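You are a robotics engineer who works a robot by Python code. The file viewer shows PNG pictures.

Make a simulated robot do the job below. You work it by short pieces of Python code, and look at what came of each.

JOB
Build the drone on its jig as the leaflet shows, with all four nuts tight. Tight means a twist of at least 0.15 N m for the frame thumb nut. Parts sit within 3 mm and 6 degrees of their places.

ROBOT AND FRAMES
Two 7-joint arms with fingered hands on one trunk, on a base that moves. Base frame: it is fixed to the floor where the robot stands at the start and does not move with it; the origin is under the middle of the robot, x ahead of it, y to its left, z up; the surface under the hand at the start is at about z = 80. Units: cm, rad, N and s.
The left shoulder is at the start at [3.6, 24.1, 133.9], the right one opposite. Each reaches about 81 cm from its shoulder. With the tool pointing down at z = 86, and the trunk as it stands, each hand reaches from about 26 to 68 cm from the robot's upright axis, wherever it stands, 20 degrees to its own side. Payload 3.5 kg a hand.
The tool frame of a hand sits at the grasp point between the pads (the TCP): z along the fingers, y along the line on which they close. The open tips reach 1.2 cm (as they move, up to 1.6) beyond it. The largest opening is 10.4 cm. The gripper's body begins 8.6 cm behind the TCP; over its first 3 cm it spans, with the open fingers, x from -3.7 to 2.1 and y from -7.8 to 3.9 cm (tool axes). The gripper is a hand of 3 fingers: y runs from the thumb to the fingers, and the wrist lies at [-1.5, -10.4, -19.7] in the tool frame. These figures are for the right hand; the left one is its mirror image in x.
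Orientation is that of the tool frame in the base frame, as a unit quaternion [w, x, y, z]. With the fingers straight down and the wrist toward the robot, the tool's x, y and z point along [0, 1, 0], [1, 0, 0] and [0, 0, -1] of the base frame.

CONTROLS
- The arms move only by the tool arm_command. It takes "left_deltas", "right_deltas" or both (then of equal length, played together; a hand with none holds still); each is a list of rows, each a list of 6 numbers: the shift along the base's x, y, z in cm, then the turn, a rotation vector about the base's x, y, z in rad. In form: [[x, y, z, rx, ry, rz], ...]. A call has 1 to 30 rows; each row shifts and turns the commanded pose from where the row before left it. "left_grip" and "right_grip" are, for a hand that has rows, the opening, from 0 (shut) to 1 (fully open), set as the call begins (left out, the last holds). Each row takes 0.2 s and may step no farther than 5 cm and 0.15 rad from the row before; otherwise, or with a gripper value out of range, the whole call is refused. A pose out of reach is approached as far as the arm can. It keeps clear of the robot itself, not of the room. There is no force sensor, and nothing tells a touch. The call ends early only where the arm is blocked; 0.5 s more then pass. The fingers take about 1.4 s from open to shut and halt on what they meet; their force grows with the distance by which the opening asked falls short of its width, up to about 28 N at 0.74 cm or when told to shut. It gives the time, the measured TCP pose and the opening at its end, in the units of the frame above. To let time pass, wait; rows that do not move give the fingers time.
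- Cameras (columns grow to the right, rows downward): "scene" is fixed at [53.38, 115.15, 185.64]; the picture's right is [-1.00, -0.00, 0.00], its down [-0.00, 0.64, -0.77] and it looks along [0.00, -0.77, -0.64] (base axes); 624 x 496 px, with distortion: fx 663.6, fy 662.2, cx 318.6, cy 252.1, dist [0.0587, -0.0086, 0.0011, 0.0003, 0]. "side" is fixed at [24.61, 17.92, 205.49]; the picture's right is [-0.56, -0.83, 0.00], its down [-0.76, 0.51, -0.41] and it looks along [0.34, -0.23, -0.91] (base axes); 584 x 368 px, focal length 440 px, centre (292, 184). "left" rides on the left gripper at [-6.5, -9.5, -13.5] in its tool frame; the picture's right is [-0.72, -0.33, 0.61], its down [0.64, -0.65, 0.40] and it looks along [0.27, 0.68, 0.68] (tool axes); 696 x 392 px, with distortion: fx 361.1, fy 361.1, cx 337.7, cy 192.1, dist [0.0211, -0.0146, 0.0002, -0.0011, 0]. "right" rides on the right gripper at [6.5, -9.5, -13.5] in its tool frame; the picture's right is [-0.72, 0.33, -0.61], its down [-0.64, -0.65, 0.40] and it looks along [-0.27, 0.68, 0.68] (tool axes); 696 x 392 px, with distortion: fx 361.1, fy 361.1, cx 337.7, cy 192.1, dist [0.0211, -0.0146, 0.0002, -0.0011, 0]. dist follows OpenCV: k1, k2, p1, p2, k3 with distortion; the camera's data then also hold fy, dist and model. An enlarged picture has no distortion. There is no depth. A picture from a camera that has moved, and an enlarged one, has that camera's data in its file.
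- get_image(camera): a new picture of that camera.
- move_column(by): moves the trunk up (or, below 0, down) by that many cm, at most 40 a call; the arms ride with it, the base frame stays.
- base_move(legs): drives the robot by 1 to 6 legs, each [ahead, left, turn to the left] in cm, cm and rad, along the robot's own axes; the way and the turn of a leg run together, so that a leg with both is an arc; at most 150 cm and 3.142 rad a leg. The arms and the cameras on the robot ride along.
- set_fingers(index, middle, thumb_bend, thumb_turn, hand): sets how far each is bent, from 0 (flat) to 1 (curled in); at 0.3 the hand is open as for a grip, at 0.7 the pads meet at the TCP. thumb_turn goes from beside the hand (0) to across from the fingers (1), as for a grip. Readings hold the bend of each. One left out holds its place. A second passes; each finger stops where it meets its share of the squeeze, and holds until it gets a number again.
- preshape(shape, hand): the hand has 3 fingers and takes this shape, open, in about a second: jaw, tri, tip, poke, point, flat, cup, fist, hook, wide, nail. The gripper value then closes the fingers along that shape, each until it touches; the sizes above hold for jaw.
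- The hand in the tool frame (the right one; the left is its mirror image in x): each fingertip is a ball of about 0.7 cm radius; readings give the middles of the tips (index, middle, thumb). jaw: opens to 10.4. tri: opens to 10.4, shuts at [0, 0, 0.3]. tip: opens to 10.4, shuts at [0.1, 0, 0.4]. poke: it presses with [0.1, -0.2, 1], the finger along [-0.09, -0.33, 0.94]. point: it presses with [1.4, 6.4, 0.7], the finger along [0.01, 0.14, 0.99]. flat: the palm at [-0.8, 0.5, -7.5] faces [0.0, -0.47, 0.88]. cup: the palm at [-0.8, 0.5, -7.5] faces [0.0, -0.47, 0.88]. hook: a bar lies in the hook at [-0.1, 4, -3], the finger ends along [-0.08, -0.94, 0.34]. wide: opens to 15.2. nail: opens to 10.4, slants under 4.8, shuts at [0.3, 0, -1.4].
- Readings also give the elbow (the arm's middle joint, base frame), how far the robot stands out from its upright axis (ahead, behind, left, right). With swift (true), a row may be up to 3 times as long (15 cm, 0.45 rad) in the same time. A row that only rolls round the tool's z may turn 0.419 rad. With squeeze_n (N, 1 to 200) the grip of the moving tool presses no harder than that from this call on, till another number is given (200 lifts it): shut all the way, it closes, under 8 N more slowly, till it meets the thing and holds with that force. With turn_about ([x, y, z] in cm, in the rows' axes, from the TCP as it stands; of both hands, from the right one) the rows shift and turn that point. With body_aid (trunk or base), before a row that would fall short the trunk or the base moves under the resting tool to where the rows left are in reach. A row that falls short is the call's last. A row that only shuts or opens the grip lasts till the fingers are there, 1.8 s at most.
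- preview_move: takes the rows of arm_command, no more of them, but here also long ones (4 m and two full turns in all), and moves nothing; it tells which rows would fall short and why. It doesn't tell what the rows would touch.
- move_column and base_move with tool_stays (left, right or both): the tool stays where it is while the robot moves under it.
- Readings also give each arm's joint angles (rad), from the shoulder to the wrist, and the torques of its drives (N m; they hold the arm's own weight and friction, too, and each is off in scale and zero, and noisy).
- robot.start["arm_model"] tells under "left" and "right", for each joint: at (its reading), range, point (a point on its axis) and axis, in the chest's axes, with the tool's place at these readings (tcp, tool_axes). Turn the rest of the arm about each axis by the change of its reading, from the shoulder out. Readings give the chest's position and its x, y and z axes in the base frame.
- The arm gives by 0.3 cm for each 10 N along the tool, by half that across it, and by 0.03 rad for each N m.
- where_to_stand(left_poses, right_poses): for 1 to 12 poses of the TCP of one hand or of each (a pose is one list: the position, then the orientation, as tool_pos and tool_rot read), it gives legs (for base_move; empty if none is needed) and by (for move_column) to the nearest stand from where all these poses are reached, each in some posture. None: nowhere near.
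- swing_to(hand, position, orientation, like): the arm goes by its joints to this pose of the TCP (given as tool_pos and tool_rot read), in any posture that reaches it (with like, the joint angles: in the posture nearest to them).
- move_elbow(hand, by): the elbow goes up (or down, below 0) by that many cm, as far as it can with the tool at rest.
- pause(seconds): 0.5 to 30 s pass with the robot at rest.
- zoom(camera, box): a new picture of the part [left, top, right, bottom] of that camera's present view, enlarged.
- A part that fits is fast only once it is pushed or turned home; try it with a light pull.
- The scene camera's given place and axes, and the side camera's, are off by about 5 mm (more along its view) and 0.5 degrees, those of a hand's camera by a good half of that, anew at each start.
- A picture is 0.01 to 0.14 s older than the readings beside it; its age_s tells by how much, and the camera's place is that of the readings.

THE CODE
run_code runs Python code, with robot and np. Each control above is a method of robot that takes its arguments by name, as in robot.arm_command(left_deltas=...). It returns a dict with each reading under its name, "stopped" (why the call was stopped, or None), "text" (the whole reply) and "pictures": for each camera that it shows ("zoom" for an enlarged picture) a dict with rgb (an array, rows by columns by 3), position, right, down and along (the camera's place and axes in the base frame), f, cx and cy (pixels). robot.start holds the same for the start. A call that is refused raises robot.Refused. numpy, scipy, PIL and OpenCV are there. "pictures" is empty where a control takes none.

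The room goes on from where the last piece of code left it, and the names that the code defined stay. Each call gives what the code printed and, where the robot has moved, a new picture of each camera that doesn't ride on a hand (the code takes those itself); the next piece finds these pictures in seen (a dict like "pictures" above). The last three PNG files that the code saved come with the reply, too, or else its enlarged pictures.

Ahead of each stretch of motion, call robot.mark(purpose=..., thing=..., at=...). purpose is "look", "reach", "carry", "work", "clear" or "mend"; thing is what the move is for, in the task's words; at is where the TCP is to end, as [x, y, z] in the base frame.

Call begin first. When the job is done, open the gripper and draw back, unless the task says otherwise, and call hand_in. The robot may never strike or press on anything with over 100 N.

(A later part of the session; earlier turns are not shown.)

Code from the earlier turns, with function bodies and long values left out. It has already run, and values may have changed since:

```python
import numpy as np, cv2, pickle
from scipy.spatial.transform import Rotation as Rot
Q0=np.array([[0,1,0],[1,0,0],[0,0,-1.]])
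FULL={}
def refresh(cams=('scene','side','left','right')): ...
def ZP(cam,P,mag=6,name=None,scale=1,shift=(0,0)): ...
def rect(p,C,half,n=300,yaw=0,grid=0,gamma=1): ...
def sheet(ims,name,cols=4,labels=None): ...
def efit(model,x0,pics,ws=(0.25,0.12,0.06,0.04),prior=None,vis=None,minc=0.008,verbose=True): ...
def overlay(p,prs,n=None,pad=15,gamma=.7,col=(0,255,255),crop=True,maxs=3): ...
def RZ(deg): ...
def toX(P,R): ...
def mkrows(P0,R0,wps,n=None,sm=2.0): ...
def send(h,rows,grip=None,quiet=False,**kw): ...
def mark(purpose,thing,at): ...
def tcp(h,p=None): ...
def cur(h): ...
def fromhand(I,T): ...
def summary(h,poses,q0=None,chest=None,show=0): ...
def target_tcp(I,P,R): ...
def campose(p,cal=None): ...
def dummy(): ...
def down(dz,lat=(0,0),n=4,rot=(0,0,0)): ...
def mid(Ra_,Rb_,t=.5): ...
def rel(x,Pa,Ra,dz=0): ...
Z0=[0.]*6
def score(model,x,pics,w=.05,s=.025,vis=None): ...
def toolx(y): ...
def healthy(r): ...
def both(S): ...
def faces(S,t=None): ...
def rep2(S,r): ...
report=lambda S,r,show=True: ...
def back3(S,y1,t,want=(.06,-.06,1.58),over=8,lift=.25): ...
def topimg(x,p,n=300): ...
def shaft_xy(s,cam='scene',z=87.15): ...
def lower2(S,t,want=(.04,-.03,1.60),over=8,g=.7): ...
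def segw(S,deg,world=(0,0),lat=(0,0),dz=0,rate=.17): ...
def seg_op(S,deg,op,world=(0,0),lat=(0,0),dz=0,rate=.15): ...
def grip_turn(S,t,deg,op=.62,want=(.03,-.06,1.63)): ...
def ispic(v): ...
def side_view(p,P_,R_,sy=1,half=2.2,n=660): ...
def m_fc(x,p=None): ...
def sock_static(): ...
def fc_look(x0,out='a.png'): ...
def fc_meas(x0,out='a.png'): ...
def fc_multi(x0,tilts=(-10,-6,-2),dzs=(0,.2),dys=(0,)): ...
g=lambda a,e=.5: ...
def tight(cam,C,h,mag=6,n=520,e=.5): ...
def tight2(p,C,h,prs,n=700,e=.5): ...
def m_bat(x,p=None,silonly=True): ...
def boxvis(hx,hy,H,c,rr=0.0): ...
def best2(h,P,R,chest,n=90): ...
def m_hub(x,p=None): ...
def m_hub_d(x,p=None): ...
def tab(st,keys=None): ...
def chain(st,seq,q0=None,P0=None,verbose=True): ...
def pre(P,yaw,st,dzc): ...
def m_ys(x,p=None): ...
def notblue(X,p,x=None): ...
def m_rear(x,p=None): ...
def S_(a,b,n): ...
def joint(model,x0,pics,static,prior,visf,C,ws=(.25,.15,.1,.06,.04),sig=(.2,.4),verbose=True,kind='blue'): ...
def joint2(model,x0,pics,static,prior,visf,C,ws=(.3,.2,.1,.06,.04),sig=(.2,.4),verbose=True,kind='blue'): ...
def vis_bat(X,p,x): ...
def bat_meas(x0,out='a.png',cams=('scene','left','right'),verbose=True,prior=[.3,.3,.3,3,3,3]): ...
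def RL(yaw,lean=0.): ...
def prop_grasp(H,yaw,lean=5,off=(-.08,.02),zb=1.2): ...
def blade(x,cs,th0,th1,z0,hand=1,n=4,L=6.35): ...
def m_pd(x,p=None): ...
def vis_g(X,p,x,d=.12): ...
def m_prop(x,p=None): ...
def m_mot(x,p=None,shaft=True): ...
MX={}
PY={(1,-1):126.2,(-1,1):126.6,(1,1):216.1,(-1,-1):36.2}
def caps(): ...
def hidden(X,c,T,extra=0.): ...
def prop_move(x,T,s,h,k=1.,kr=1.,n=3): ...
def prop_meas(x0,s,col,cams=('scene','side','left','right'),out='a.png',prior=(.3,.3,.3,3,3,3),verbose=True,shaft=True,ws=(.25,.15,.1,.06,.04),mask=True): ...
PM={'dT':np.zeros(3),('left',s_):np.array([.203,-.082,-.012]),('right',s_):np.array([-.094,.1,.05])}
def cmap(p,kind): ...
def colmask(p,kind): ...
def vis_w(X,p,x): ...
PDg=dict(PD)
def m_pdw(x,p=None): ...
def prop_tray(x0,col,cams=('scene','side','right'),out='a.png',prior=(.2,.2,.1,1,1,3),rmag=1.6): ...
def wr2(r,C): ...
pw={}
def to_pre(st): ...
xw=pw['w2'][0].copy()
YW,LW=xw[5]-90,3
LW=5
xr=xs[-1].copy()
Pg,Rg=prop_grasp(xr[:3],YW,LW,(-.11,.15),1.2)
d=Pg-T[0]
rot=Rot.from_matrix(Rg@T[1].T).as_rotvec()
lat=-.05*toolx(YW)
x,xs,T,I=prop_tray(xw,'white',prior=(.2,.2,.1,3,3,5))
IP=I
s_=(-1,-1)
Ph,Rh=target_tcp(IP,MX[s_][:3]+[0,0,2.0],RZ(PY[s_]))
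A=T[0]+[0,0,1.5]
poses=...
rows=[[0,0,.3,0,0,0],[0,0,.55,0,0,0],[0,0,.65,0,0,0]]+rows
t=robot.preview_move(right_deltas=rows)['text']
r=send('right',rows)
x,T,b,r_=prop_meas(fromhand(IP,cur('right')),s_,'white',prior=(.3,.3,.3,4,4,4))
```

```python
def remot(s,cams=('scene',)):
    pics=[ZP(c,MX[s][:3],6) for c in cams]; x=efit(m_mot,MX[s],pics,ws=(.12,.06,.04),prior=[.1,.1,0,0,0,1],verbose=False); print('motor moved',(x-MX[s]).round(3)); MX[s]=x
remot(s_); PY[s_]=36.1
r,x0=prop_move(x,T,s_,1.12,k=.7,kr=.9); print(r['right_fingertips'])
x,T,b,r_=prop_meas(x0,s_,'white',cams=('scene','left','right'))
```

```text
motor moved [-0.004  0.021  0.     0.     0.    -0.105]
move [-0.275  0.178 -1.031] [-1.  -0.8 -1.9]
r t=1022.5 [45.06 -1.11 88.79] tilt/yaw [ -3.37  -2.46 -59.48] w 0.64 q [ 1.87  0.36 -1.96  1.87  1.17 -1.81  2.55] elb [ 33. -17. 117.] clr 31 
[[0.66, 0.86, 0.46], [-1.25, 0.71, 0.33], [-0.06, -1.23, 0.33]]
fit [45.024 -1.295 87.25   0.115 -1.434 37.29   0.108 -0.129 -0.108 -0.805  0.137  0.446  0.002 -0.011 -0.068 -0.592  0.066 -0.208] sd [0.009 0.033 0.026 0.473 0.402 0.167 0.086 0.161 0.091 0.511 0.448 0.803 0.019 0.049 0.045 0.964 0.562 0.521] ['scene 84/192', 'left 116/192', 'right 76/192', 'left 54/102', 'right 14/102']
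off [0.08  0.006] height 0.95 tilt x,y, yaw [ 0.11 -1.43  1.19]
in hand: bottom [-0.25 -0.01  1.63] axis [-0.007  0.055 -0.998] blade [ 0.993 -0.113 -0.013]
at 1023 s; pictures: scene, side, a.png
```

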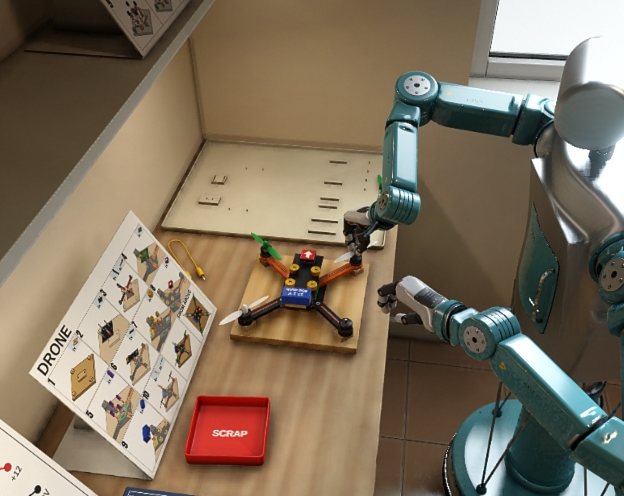

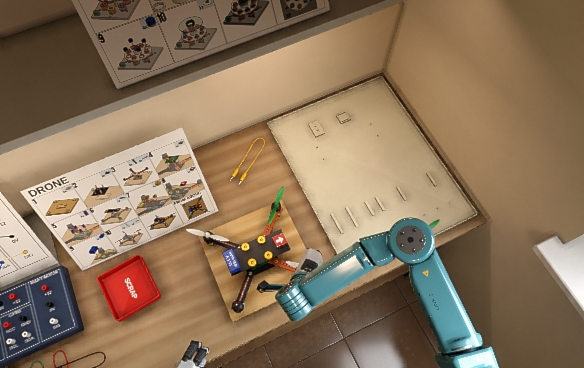

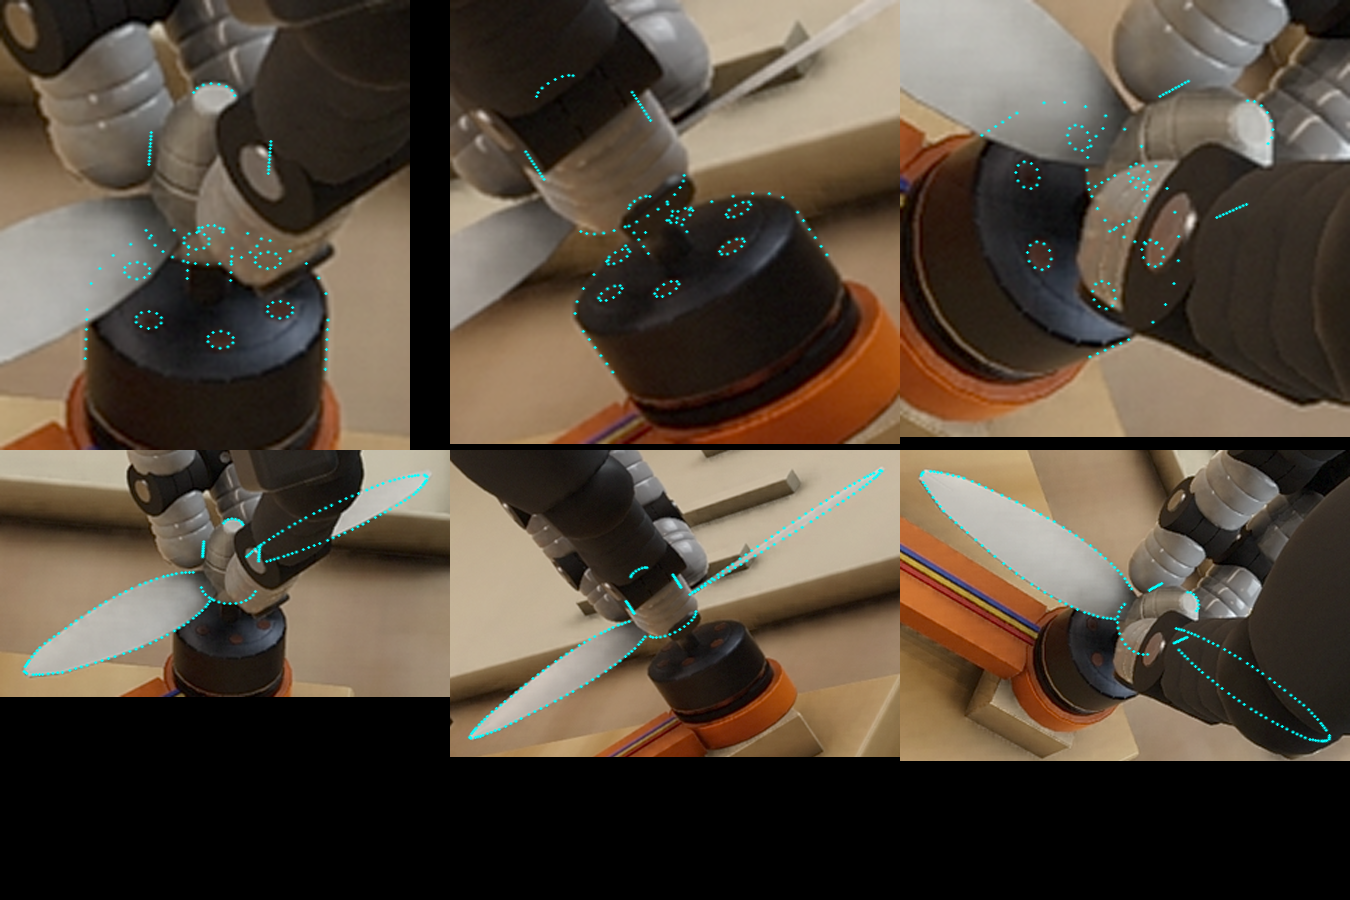

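```python
x,T,b,r_=prop_meas(x+[0,.04,.04,0,0,0],s_,'white')
```

```text
fit [45.027 -1.295 87.249  0.067 -1.193 37.068  0.152 -0.205 -0.15  -0.776  0.091  0.338  0.002 -0.009 -0.066 -0.593 -0.133 -0.044] sd [0.009 0.015 0.014 0.43  0.39  0.145 0.063 0.115 0.064 0.435 0.426 0.79  0.016 0.038 0.038 0.702 0.527 0.41 ] ['scene 87/192', 'side 41/192', 'left 123/192', 'right 78/192', 'left 59/102', 'right 14/102']
off [0.082 0.006] height 0.95 tilt x,y, yaw [ 0.07 -1.19  0.97]
in hand: bottom [-0.25 -0.02  1.62] axis [-0.006  0.054 -0.998] blade [ 0.994 -0.112 -0.012]
at 1023 s; pictures: a.png
```

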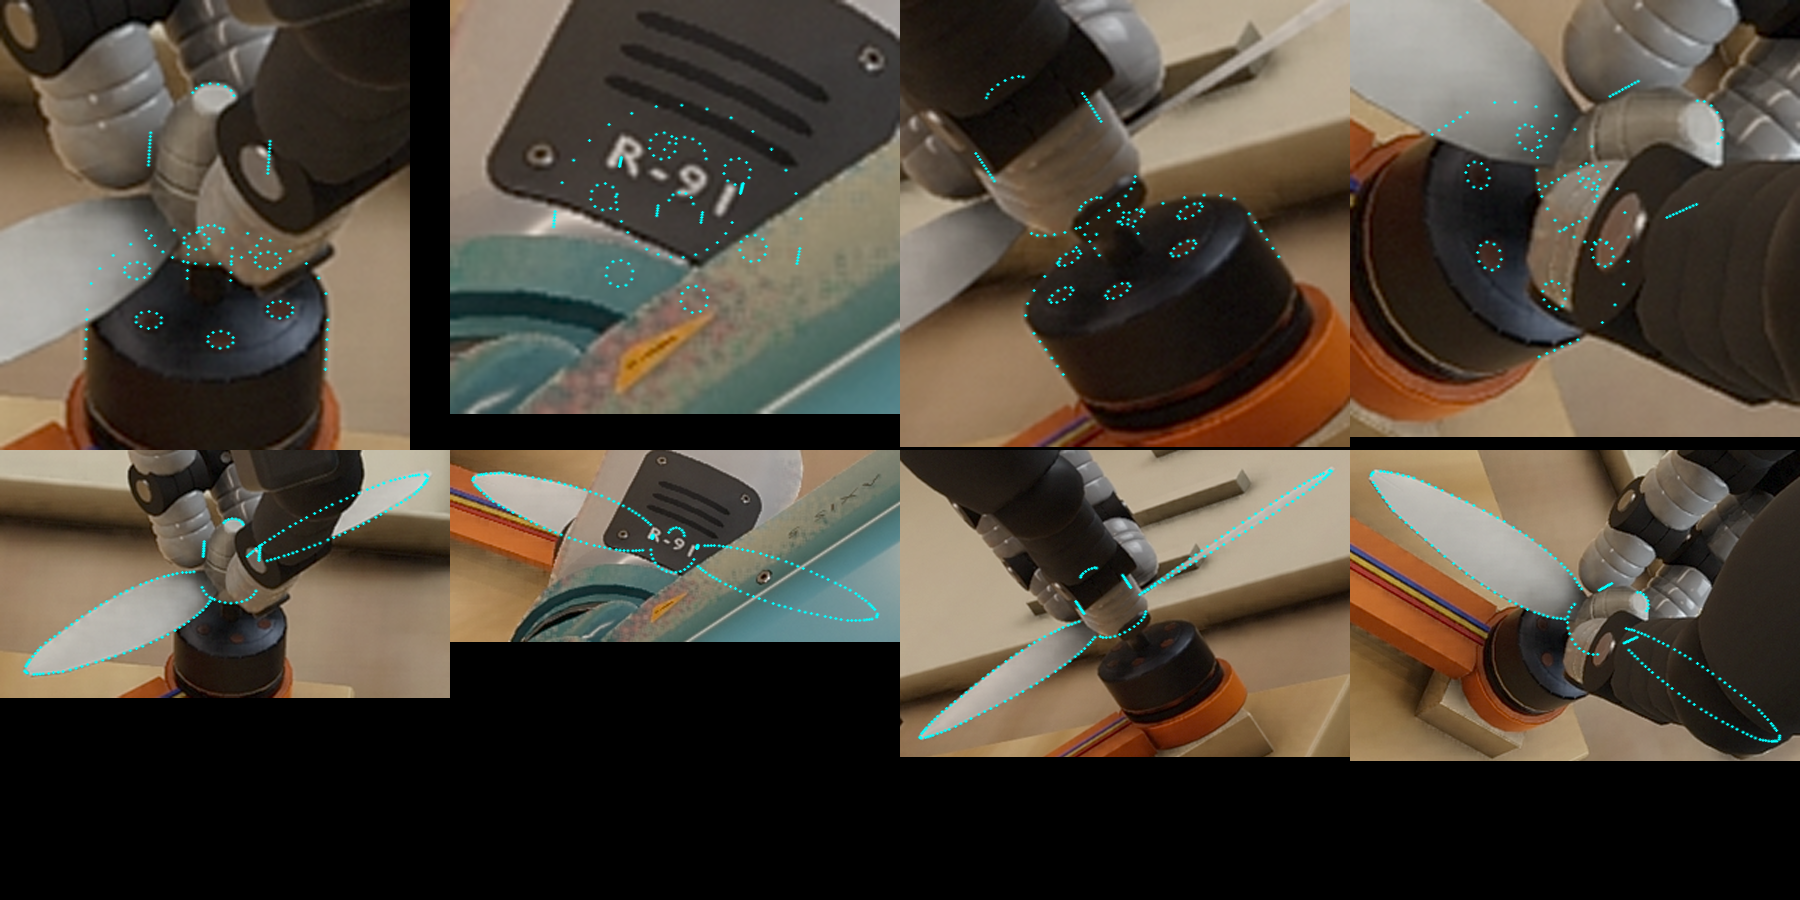

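```python
mark('work','white propeller',[45.0,-1.1,87.8])
r=send('right',[[-.075,0,0,0,0,float(np.radians(-1.5))],[0,0,-.03,0,0,0],[0,0,-.2,0,0,0],[0,0,-.28,0,0,0],[0,0,-.15,0,0,0]]); print(r['right_fingertips'])
x0=x.copy(); x0[0]-=.07; x0[2]-=.65; x0[5]-=1.5
x,T,b,r_=prop_meas(x0,s_,'white',shaft=False); w=wr2(r,MX[s_][:3]+[0,0,1.1])
```

```text
r t=1023.9 [45.01 -1.01 88.08] tilt/yaw [ -3.43  -2.3  -61.15] w 0.44 q [ 1.84  0.35 -1.96  1.86  1.17 -1.82  2.58] elb [ 32. -17. 117.] clr 31 
[[0.59, 0.63, 0.24], [-1.07, 0.58, 0.45], [0.12, -0.95, 0.2]]
fit [44.938 -1.153 86.535  2.588 -5.012 29.716  0.174 -0.323 -0.24  -0.217 -0.114 -0.162 -0.076 -0.146 -0.236 -0.279 -0.115 -0.34 ] sd [0.014 0.03  0.025 0.489 0.395 0.245 0.08  0.153 0.088 0.539 0.393 0.673 0.023 0.062 0.064 0.959 0.643 0.678] ['scene 95/192', 'side 3/192', 'left 124/192', 'right 70/192', 'left 35/86', 'right 4/86']
off [-0.007  0.149] height 0.24 tilt x,y, yaw [ 2.59 -5.01 -6.38]
in hand: bottom [-0.18 -0.02  1.64] axis [-0.09   0.066 -0.994] blade [ 0.996  0.    -0.09 ]
   F world [-0.8  0.1  0.2] sd [0.5 0.5 0.8]
at 1024 s; pictures: scene, side, a.png
```

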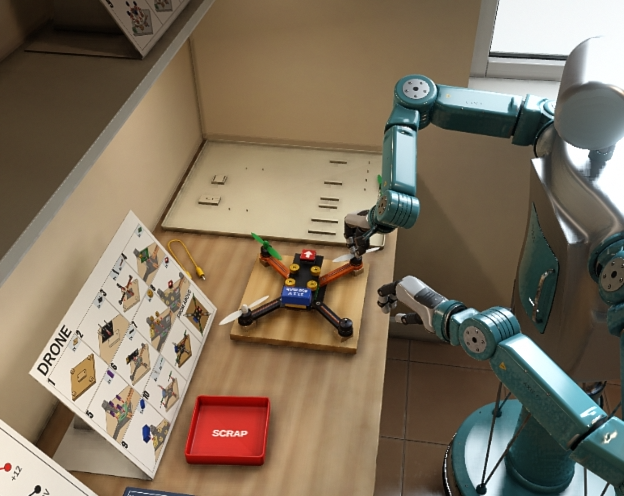

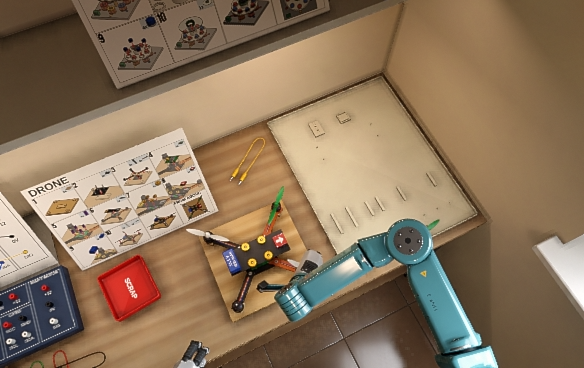

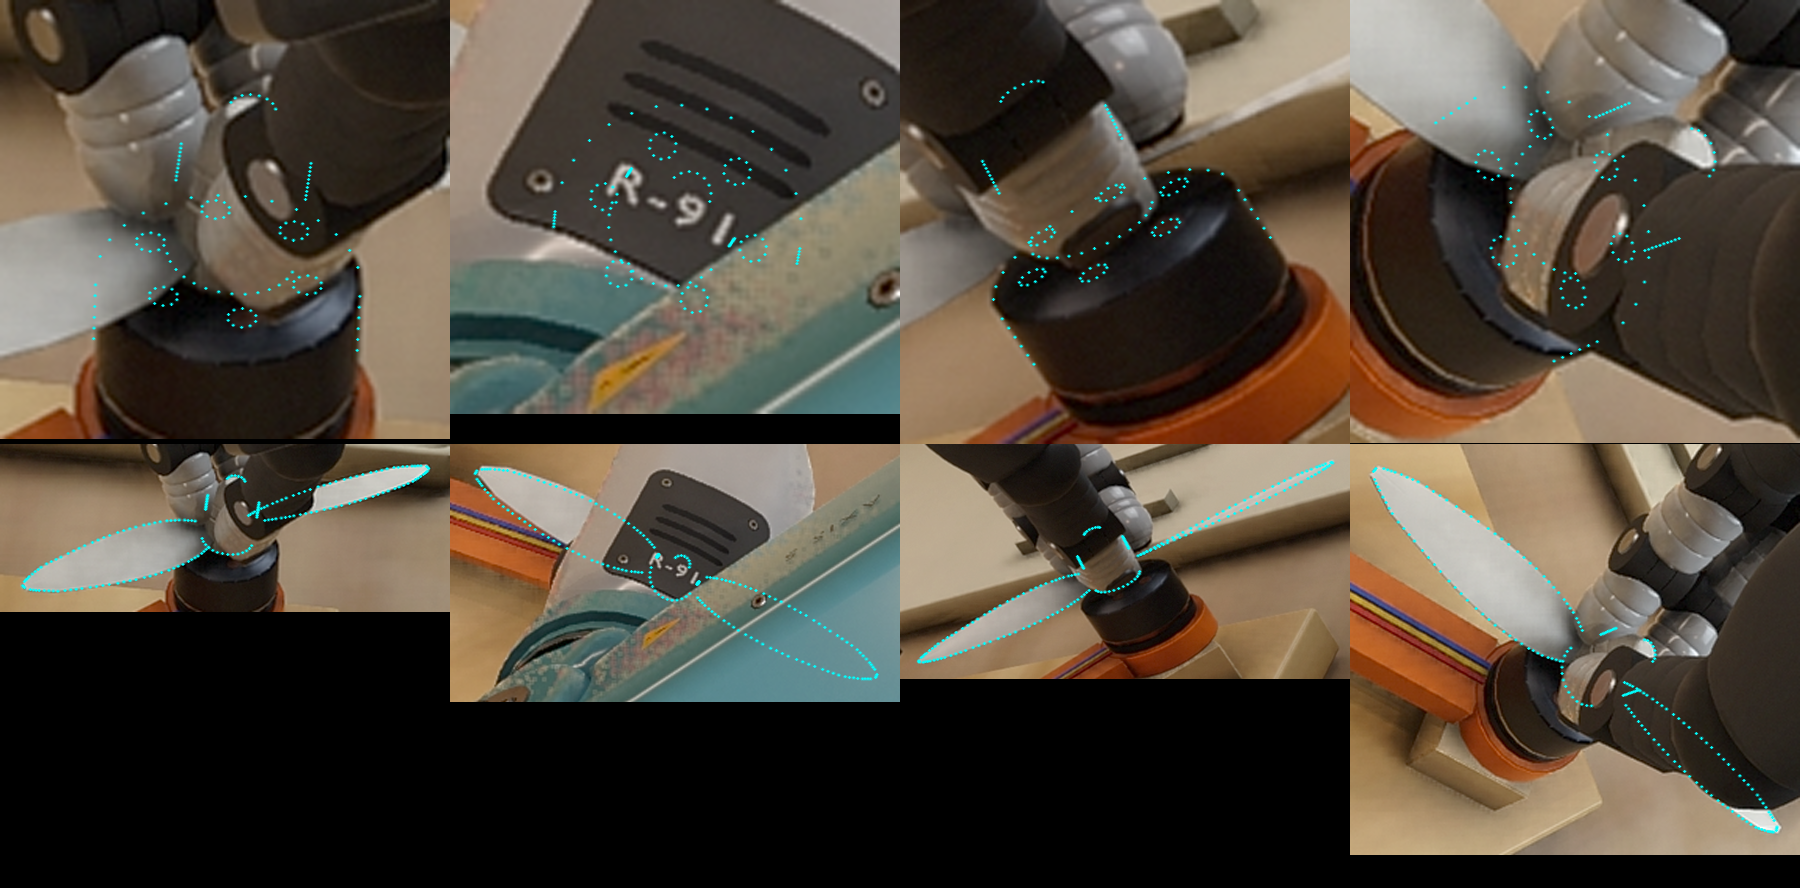

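```python
def prop_on(x0,s,col,cams=('scene','side'),out='a.png',dyaw=(-2,0,2),dz=(0,)):
    """prop that already sits on its shaft, from the fixed cameras"""
    refresh(tuple(cams)+('right',)); T=tcp('right',FULL['right']); C=MX[s][:3]; pics=[ZP(c,C+[0,0,.6],6) for c in cams]; cm=[cmap(p,col) for p in pics]; vf=vis_g if col=='green' else vis_w
    vis=lambda X,p,x: vf(X,p,x)&~hidden(X,campose(p)[1],T); cand=[]
    for a in dyaw:
        for z in dz:
            x=efit(m_prop,np.r_[C[:2],x0[2]+z,x0[3:5],x0[5]+a],cm,ws=(.3,.2,.1,.06,.04),prior=[.03,.03,.15,3,3,3],vis=vis,verbose=False); cand.append((score(m_prop,x,cm,.05,.02),x))
    print([(round(c[0]),c[1][2:].round(2).tolist()) for c in cand]); x=max(cand,key=lambda c:c[0])[1]; b,r_=rel(x,C,RZ(PY[s]))
    if out: sheet([overlay(p,m_prop(x,p),(900,600),pad=20) for p in pics],out,2)
    return x,T,b,r_
x0=x.copy(); x0[2]+=.1
x,T,b,r_=prop_on(x0,s_,'white')
```

```text
[(166, [86.44, 2.81, -4.49, 29.36]), (166, [86.44, 2.84, -4.48, 29.36]), (167, [86.44, 2.91, -4.44, 29.37])]
off [-0.016  0.04 ] height 0.14 tilt x,y, yaw [ 2.91 -4.44 -6.73]
at 1024 s; pictures: a.png
```

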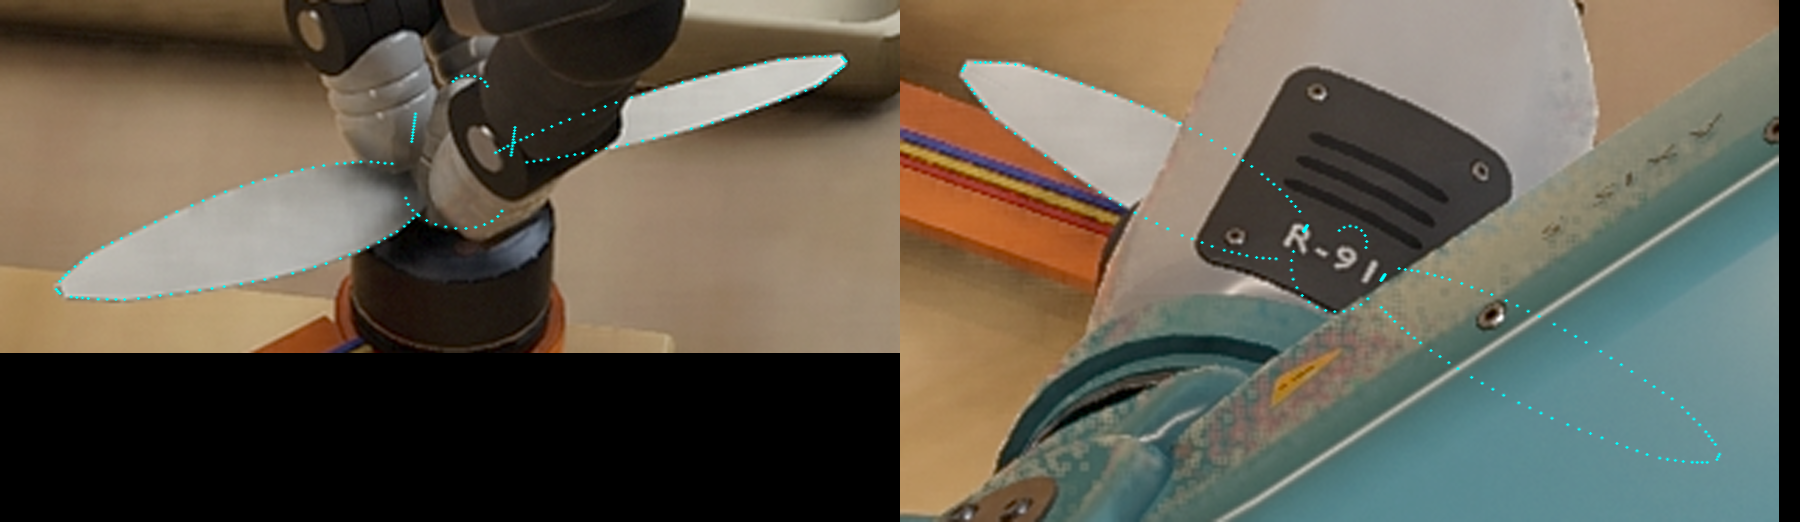

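```python
rr=np.radians([-1.3,2.0,3.6])
r=send('right',[[.06,.04,0]+[float(v) for v in rr*.6],[.04,.025,0]+[float(v) for v in rr*.4]]); print(r['right_fingertips'])
x0=x.copy(); x0[3:5]*=.4; x0[5]+=3.6
x,T,b,r_=prop_on(x0,s_,'white'); w=wr2(r,MX[s_][:3]+[0,0,1.1])
```

```text
r t=1024.7 [45.01 -0.98 88.02] tilt/yaw [ -4.7   -0.67 -57.23] w 0.33 q [ 1.85  0.35 -1.96  1.86  1.16 -1.8   2.5 ] elb [ 33. -17. 117.] clr 31 
[[0.55, 0.59, 0.48], [-1.24, 0.56, 0.42], [-0.06, -0.94, 0.16]]
[(162, [86.43, 1.68, 0.13, 33.62]), (162, [86.43, 1.55, -0.01, 33.66]), (164, [86.43, 1.64, 0.08, 33.64])]
off [-0.06   0.052] height 0.13 tilt x,y, yaw [ 1.64  0.08 -2.46]
   F world [-0.7  0.6  1.2] sd [0.5 0.5 0.8]
at 1025 s; pictures: scene, side, a.png
```

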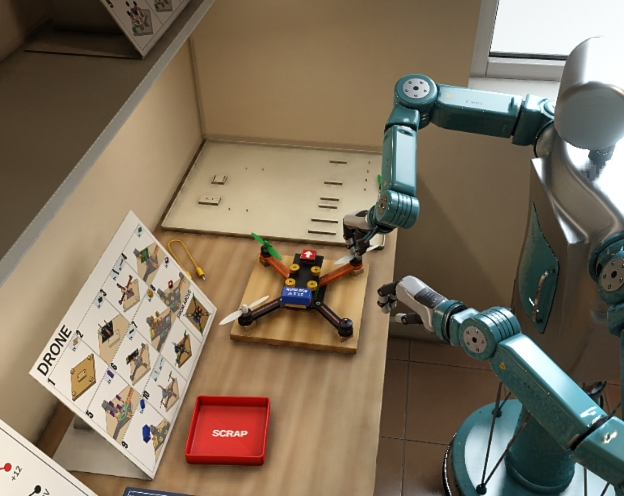

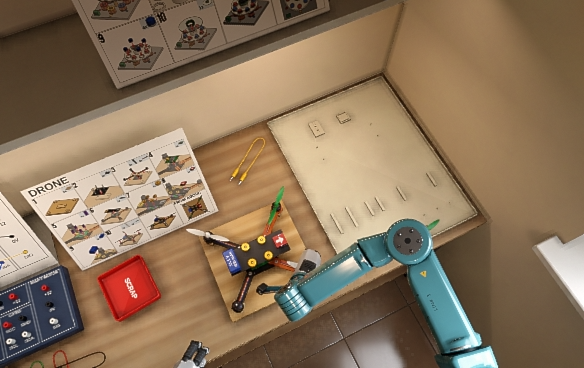

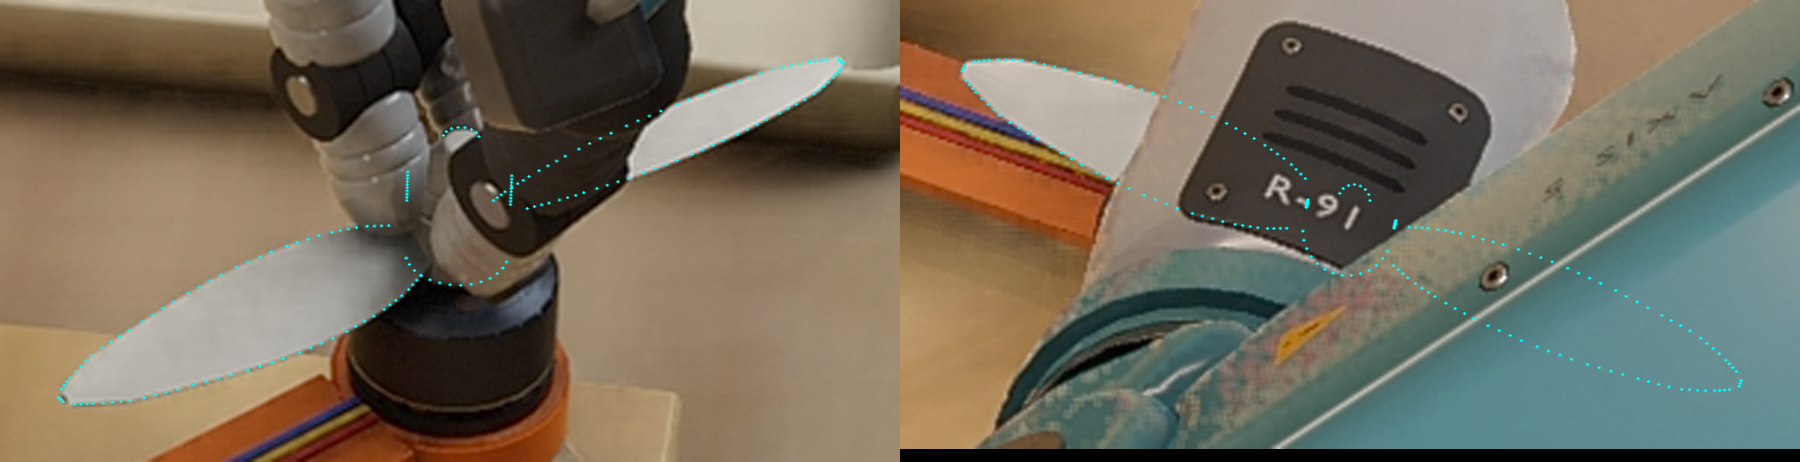

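```python
r=send('right',[[0,0,-.12,0,0,float(np.radians(.7))],[0,0,-.28,0,0,0],[0,0,-.35,0,0,0],[0,0,-.28,0,0,0],[0,0,-.12,0,0,0]]); print(r['right_fingertips'])
x0=np.r_[MX[s_][:3],0,0,PY[s_]]
x,T,b,r_=prop_on(x0,s_,'white',dyaw=(-3,0,3)); w=wr2(r,MX[s_][:3]+[0,0,1.1])
```

```text
r t=1026.1 [45.12 -0.98 87.62] tilt/yaw [ -5.    -0.9  -56.72] w 0.55 q [ 1.86  0.34 -1.99  1.85  1.16 -1.78  2.5 ] elb [ 33. -17. 117.] clr 31 
[[0.64, 0.53, 0.29], [-1.22, 0.67, 0.26], [-0.06, -0.94, 0.16]]
[(156, [86.28, 0.73, 0.38, 34.22]), (155, [86.29, 0.77, 0.45, 34.19]), (157, [86.27, 0.77, 0.27, 34.31])]
off [-0.068  0.034] height -0.03 tilt x,y, yaw [ 0.77  0.27 -1.79]
   F world [  2.6   4.2 -18.8] sd [0.5 0.5 0.8]
at 1026 s; pictures: scene, side, a.png
```

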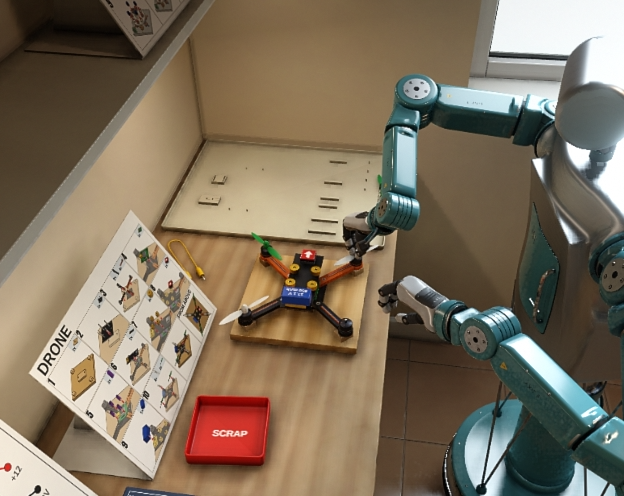

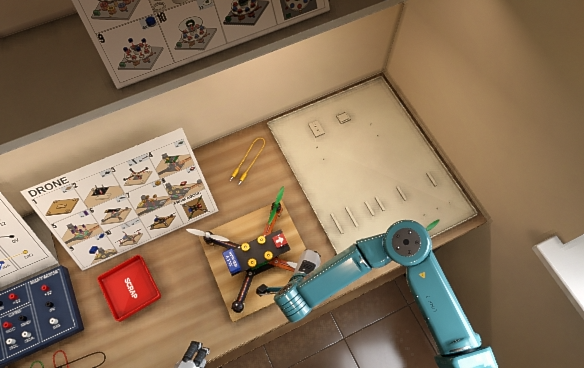

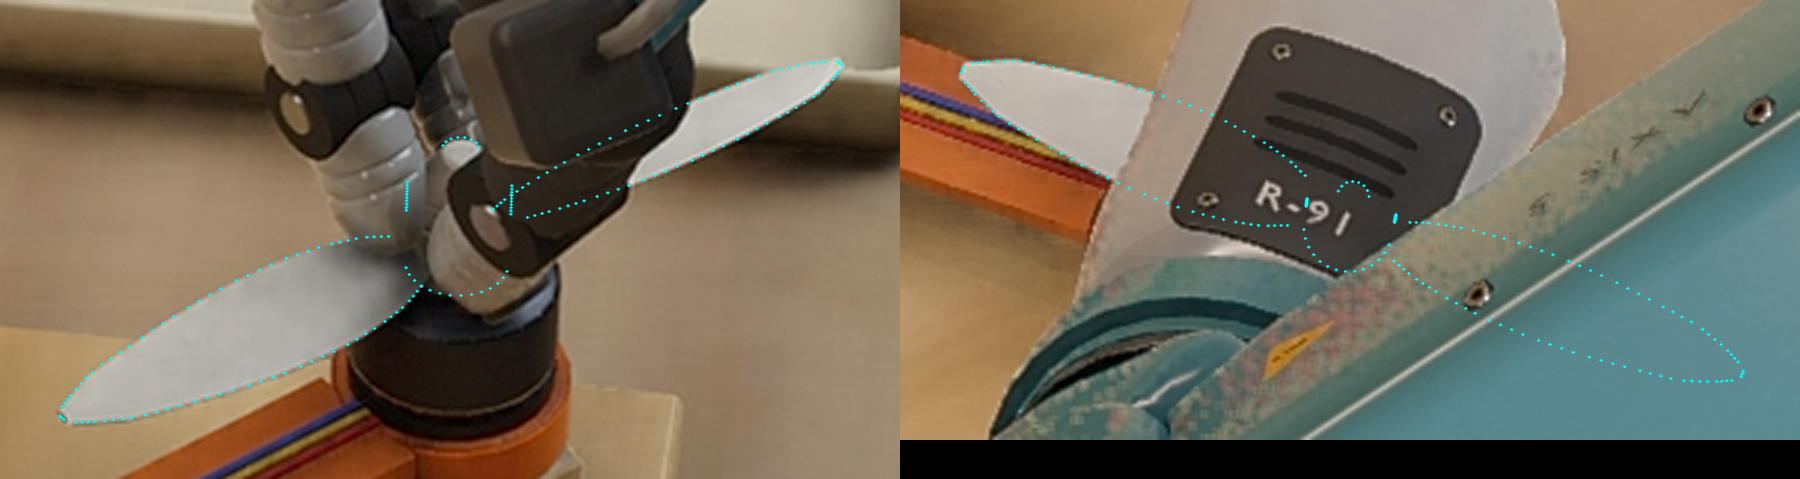

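```python
mark('clear','white propeller',[45.0,-1.1,92])
r=send('right',[[-.04,-.07,.55,0,0,0],[-.02,-.04,.3,0,0,0],[0,0,.1,0,0,0],[0,0,.7,0,0,0],[0,0,1.8,0,0,0],[0,0,1.5,0,0,0]],0.19)
x,T,b,r_=prop_on(x,s_,'white',dyaw=(0,),out='b.png')
PD=PDg; m_prop.hand=1; xg=pw['g2'][0].copy()
refresh(('scene','side')); pics=[ZP(c,xg[:3]+[0,0,.5],6) for c in('scene','side')]
xg=efit(m_prop,np.r_[xg[:2],80.3,0,0,xg[5]],[cmap(p,'green') for p in pics],ws=(.35,.2,.12,.06,.04),prior=[.3,.3,.03,.5,.5,3],vis=vis_g)
ims=[overlay(p,m_prop(xg,p),(450,450),pad=60) for p in pics]+[rect(p,np.r_[xg[:2],81.6],4,450,-8.1,1,.7) for p in pics]
sheet(ims,'a.png',4)
```

```text
r t=1027.8 [44.95 -1.04 91.77] tilt/yaw [ -4.67  -0.8  -56.72] w 1.86 q [ 1.97  0.35 -1.98  1.88  1.26 -1.79  2.48] elb [ 32. -17. 121.] clr 35 
[(198, [86.29, -0.3, -0.18, 34.4])]
off [-0.046  0.018] height -0.01 tilt x,y, yaw [-0.3  -0.18 -1.7 ]
fit [ 36.173 -37.335  80.248  -0.649   0.54   92.378] sd [0.081 0.029 0.033 0.309 3.498 0.599] ['scene 55/192', 'side 35/192']
at 1028 s; pictures: scene, side, b.png, a.png
```

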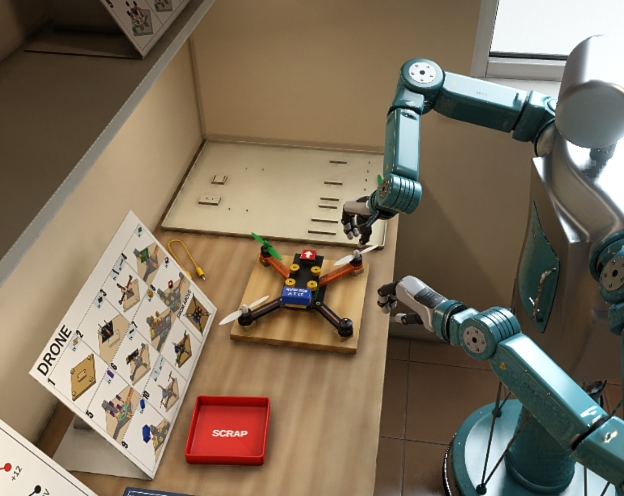

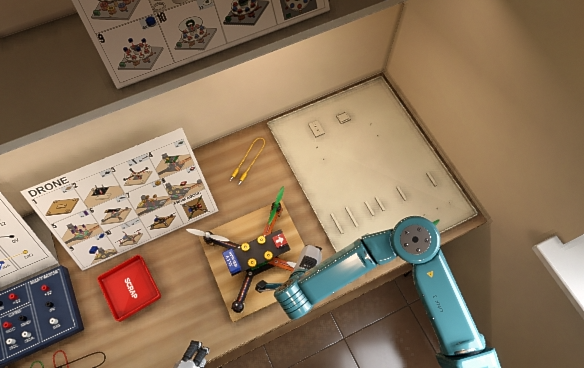

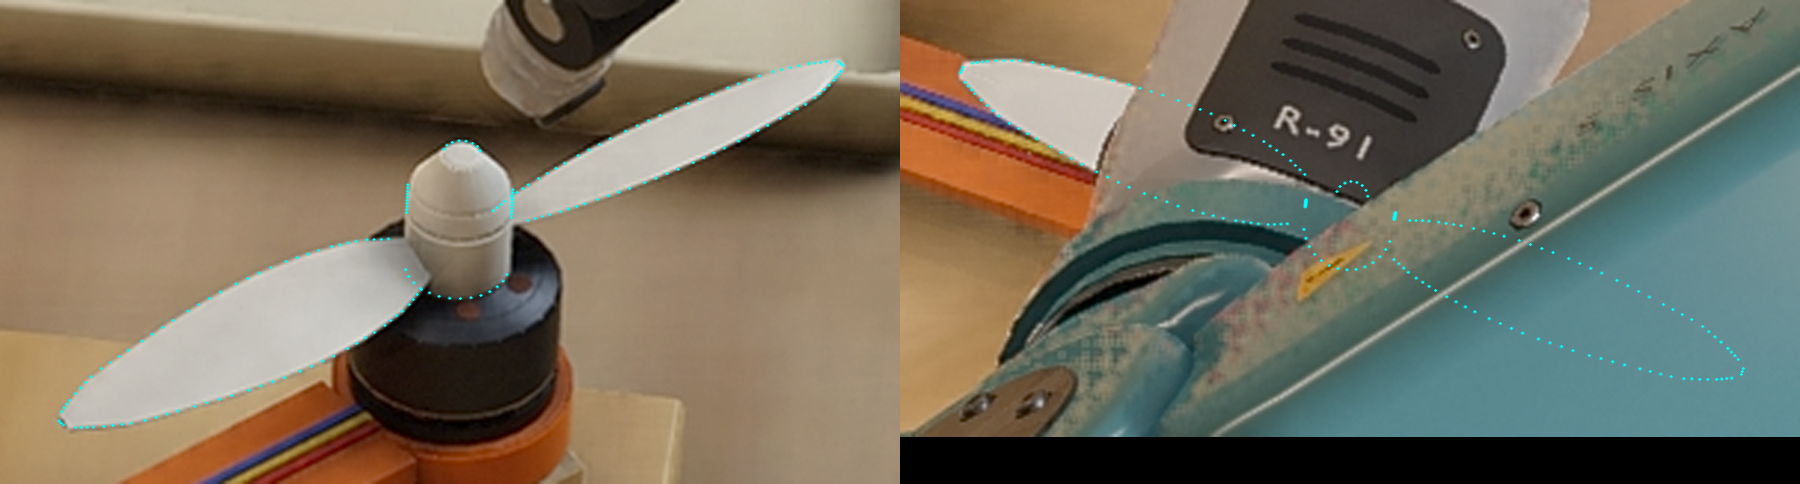

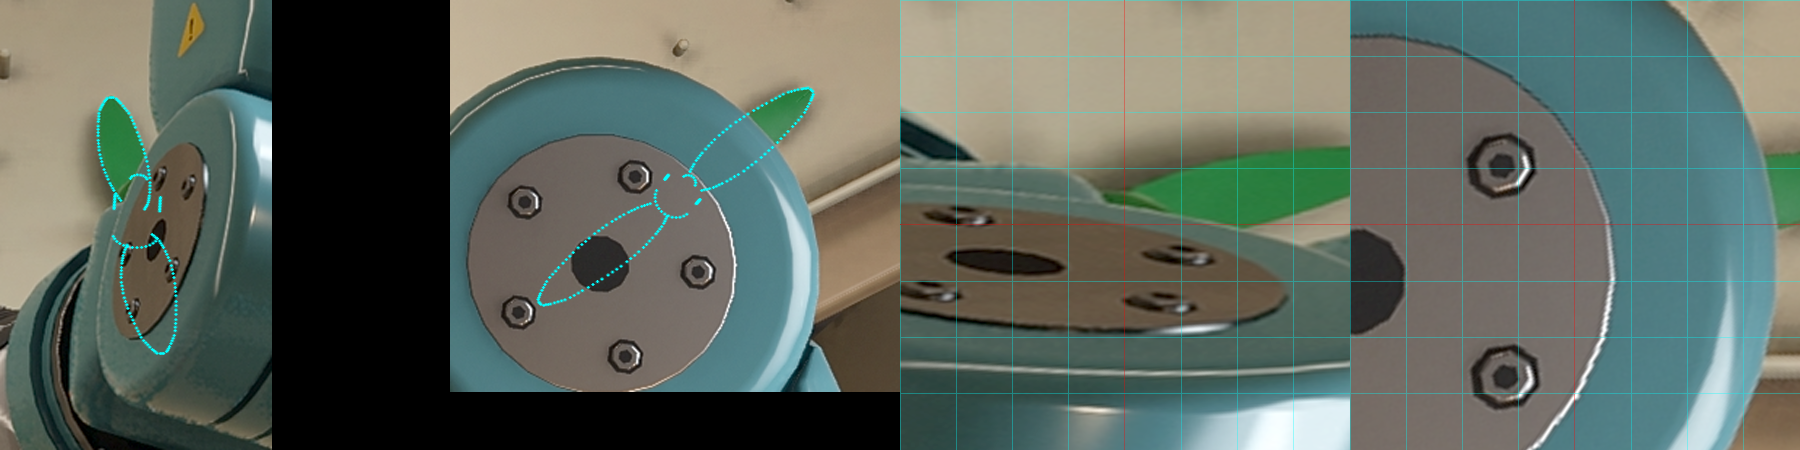

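```python
xg=pw['g2'][0].copy(); xg[2:5]=[80.28,0,0]; T=cur('right')
for yaw,lean in((20,-6),(28,-4),(35,-3)):
    Pg,Rg=prop_grasp(xg[:3],yaw,lean,(-.1,0),1.25); Ph=Pg+[0,0,3.2]
    rows,poses=mkrows(T[0],T[1],[(T[0]+[-1,-7,.8],mid(T[1],Rg,.2)),(Ph+[1,5,4.5],mid(T[1],Rg,.9)),(Ph,Rg,2.5)],None,2.0); print(yaw,lean,len(rows),end=' '); s=summary('right',poses+[(Pg,Rg)])
    Pp,Rp=prop_grasp(MX[(-1,1)][:3],yaw+33.6,lean); rows2,poses2=mkrows(Pg,Rg,[(Pg+[0,0,4],Rg),(Pg+[2,9,11],mid(Rg,Rp,.15)),(Pp+[-1,-5,5],mid(Rg,Rp,.95)),(Pp,Rp)],None,2.0); s2=summary('right',poses2,s[-1,:7])
dummy()
```

```text
20 -6 15 minElbZ 112 roomElb 12.3 roomWr 14.1 chest 20.0 jm [0.6 0.8 0.1 0.2 1.1 0.2 0.6] err 0.000 maxstep 0.35 end [ 2.27  1.7  -2.46  1.68  1.71 -0.72 -0.47] [  3. -39. 112.]
minElbZ 112 roomElb 12.5 roomWr 14.2 chest 21.6 jm [0.6 0.6 0.1 0.4 1.2 1.  2.4] err 0.000 maxstep 0.14 end [ 1.92  0.16 -2.04  1.5   1.53 -0.65  0.48] [ 33. -11. 119.]
28 -4 15 minElbZ 112 roomElb 12.2 roomWr 13.5 chest 19.9 jm [0.6 0.8 0.1 0.2 1.  0.2 0.6] err 0.000 maxstep 0.38 end [ 2.31  1.69 -2.5   1.62  1.89 -0.74 -0.75] [  3. -39. 112.]
minElbZ 112 roomElb 12.5 roomWr 13.6 chest 22.0 jm [0.6 0.6 0.1 0.4 1.  1.  2.3] err 0.000 maxstep 0.14 end [ 1.92  0.18 -2.05  1.49  1.66 -0.58  0.23] [ 33. -12. 119.]
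35 -3 16 minElbZ 112 roomElb 12.3 roomWr 12.6 chest 19.8 jm [0.6 0.8 0.  0.2 0.8 0.2 0.6] err 0.000 maxstep 0.37 end [ 2.32  1.66 -2.54  1.56  2.05 -0.77 -0.98] [  4. -39. 113.]
minElbZ 112 roomElb 12.7 roomWr 12.7 chest 22.1 jm [0.6 0.6 0.1 0.5 0.9 1.  2.1] err 0.000 maxstep 0.14 end [ 1.91  0.18 -2.06  1.45  1.84 -0.55 -0.05] [ 33. -12. 119.]
at 1028 s; pictures: z.png
```

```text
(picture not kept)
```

```python
YW,LW=28,-4
Pg,Rg=prop_grasp(xg[:3],YW,LW,(-.1,-.1),1.25); Ph=Pg+[0,0,2.8]
rows,poses=mkrows(T[0],T[1],[(T[0]+[-1,-7,.8],mid(T[1],Rg,.2)),(Ph+[1,5,4.5],mid(T[1],Rg,.9)),(Ph,Rg,2.5)],17,2.0)
t=robot.preview_move(right_deltas=rows+[[0,0,-2.8,0,0,0]])['text']; print(t[:200]); assert t.startswith('every')
mark('reach','green propeller',[float(v) for v in Pg])
r=send('right',rows,squeeze_n=10); print(r['stopped'],r['right_fingertips'])
x,xs,T,I=prop_tray(xg,'green',prior=(.2,.2,.05,1,1,3))
sheet([tight('scene',xg[:3]+[0,0,2.5],4.5,6,800,.7),tight('right',xg[:3]+[0,0,1.5],4.5,2,800,.7)],'b.png',2)
```

```text
every row is in reach
right fingertips at the last pose, as now bent (base frame): [[37.2, -35.9, 81.4], [38.1, -37.3, 81.4], [34.5, -38.0, 81.8]]
r t=1031.5 [ 35.8  -37.14  84.91] tilt/yaw [-1.55  3.21 27.93] w 1.86 q [ 2.08  1.73 -2.17  1.68  1.86 -0.83 -0.7 ] elb [  2. -39. 113.] clr 13 
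None [[0.62, 1.52, 0.4], [-1.1, 1.67, 0.42], [0.11, -1.83, 0.27]]
fit [ 36.125 -37.249  80.24   -0.076  -2.105  92.937  -0.118   0.016   0.344] sd [0.007 0.02  0.026 0.202 0.574 0.079 0.048 0.024 0.08 ] ['scene 61/192', 'side 91/192', 'right 92/192']
hub at 1.2 in tool [-0.22  0.25  3.08] bottom [-0.24  0.37  4.28] axis [ 0.022 -0.094 -0.995] blade [ 0.905  0.424 -0.021] tcp [ 35.81 -37.08  84.88]
at 1032 s; pictures: scene, side, a.png, b.png
```

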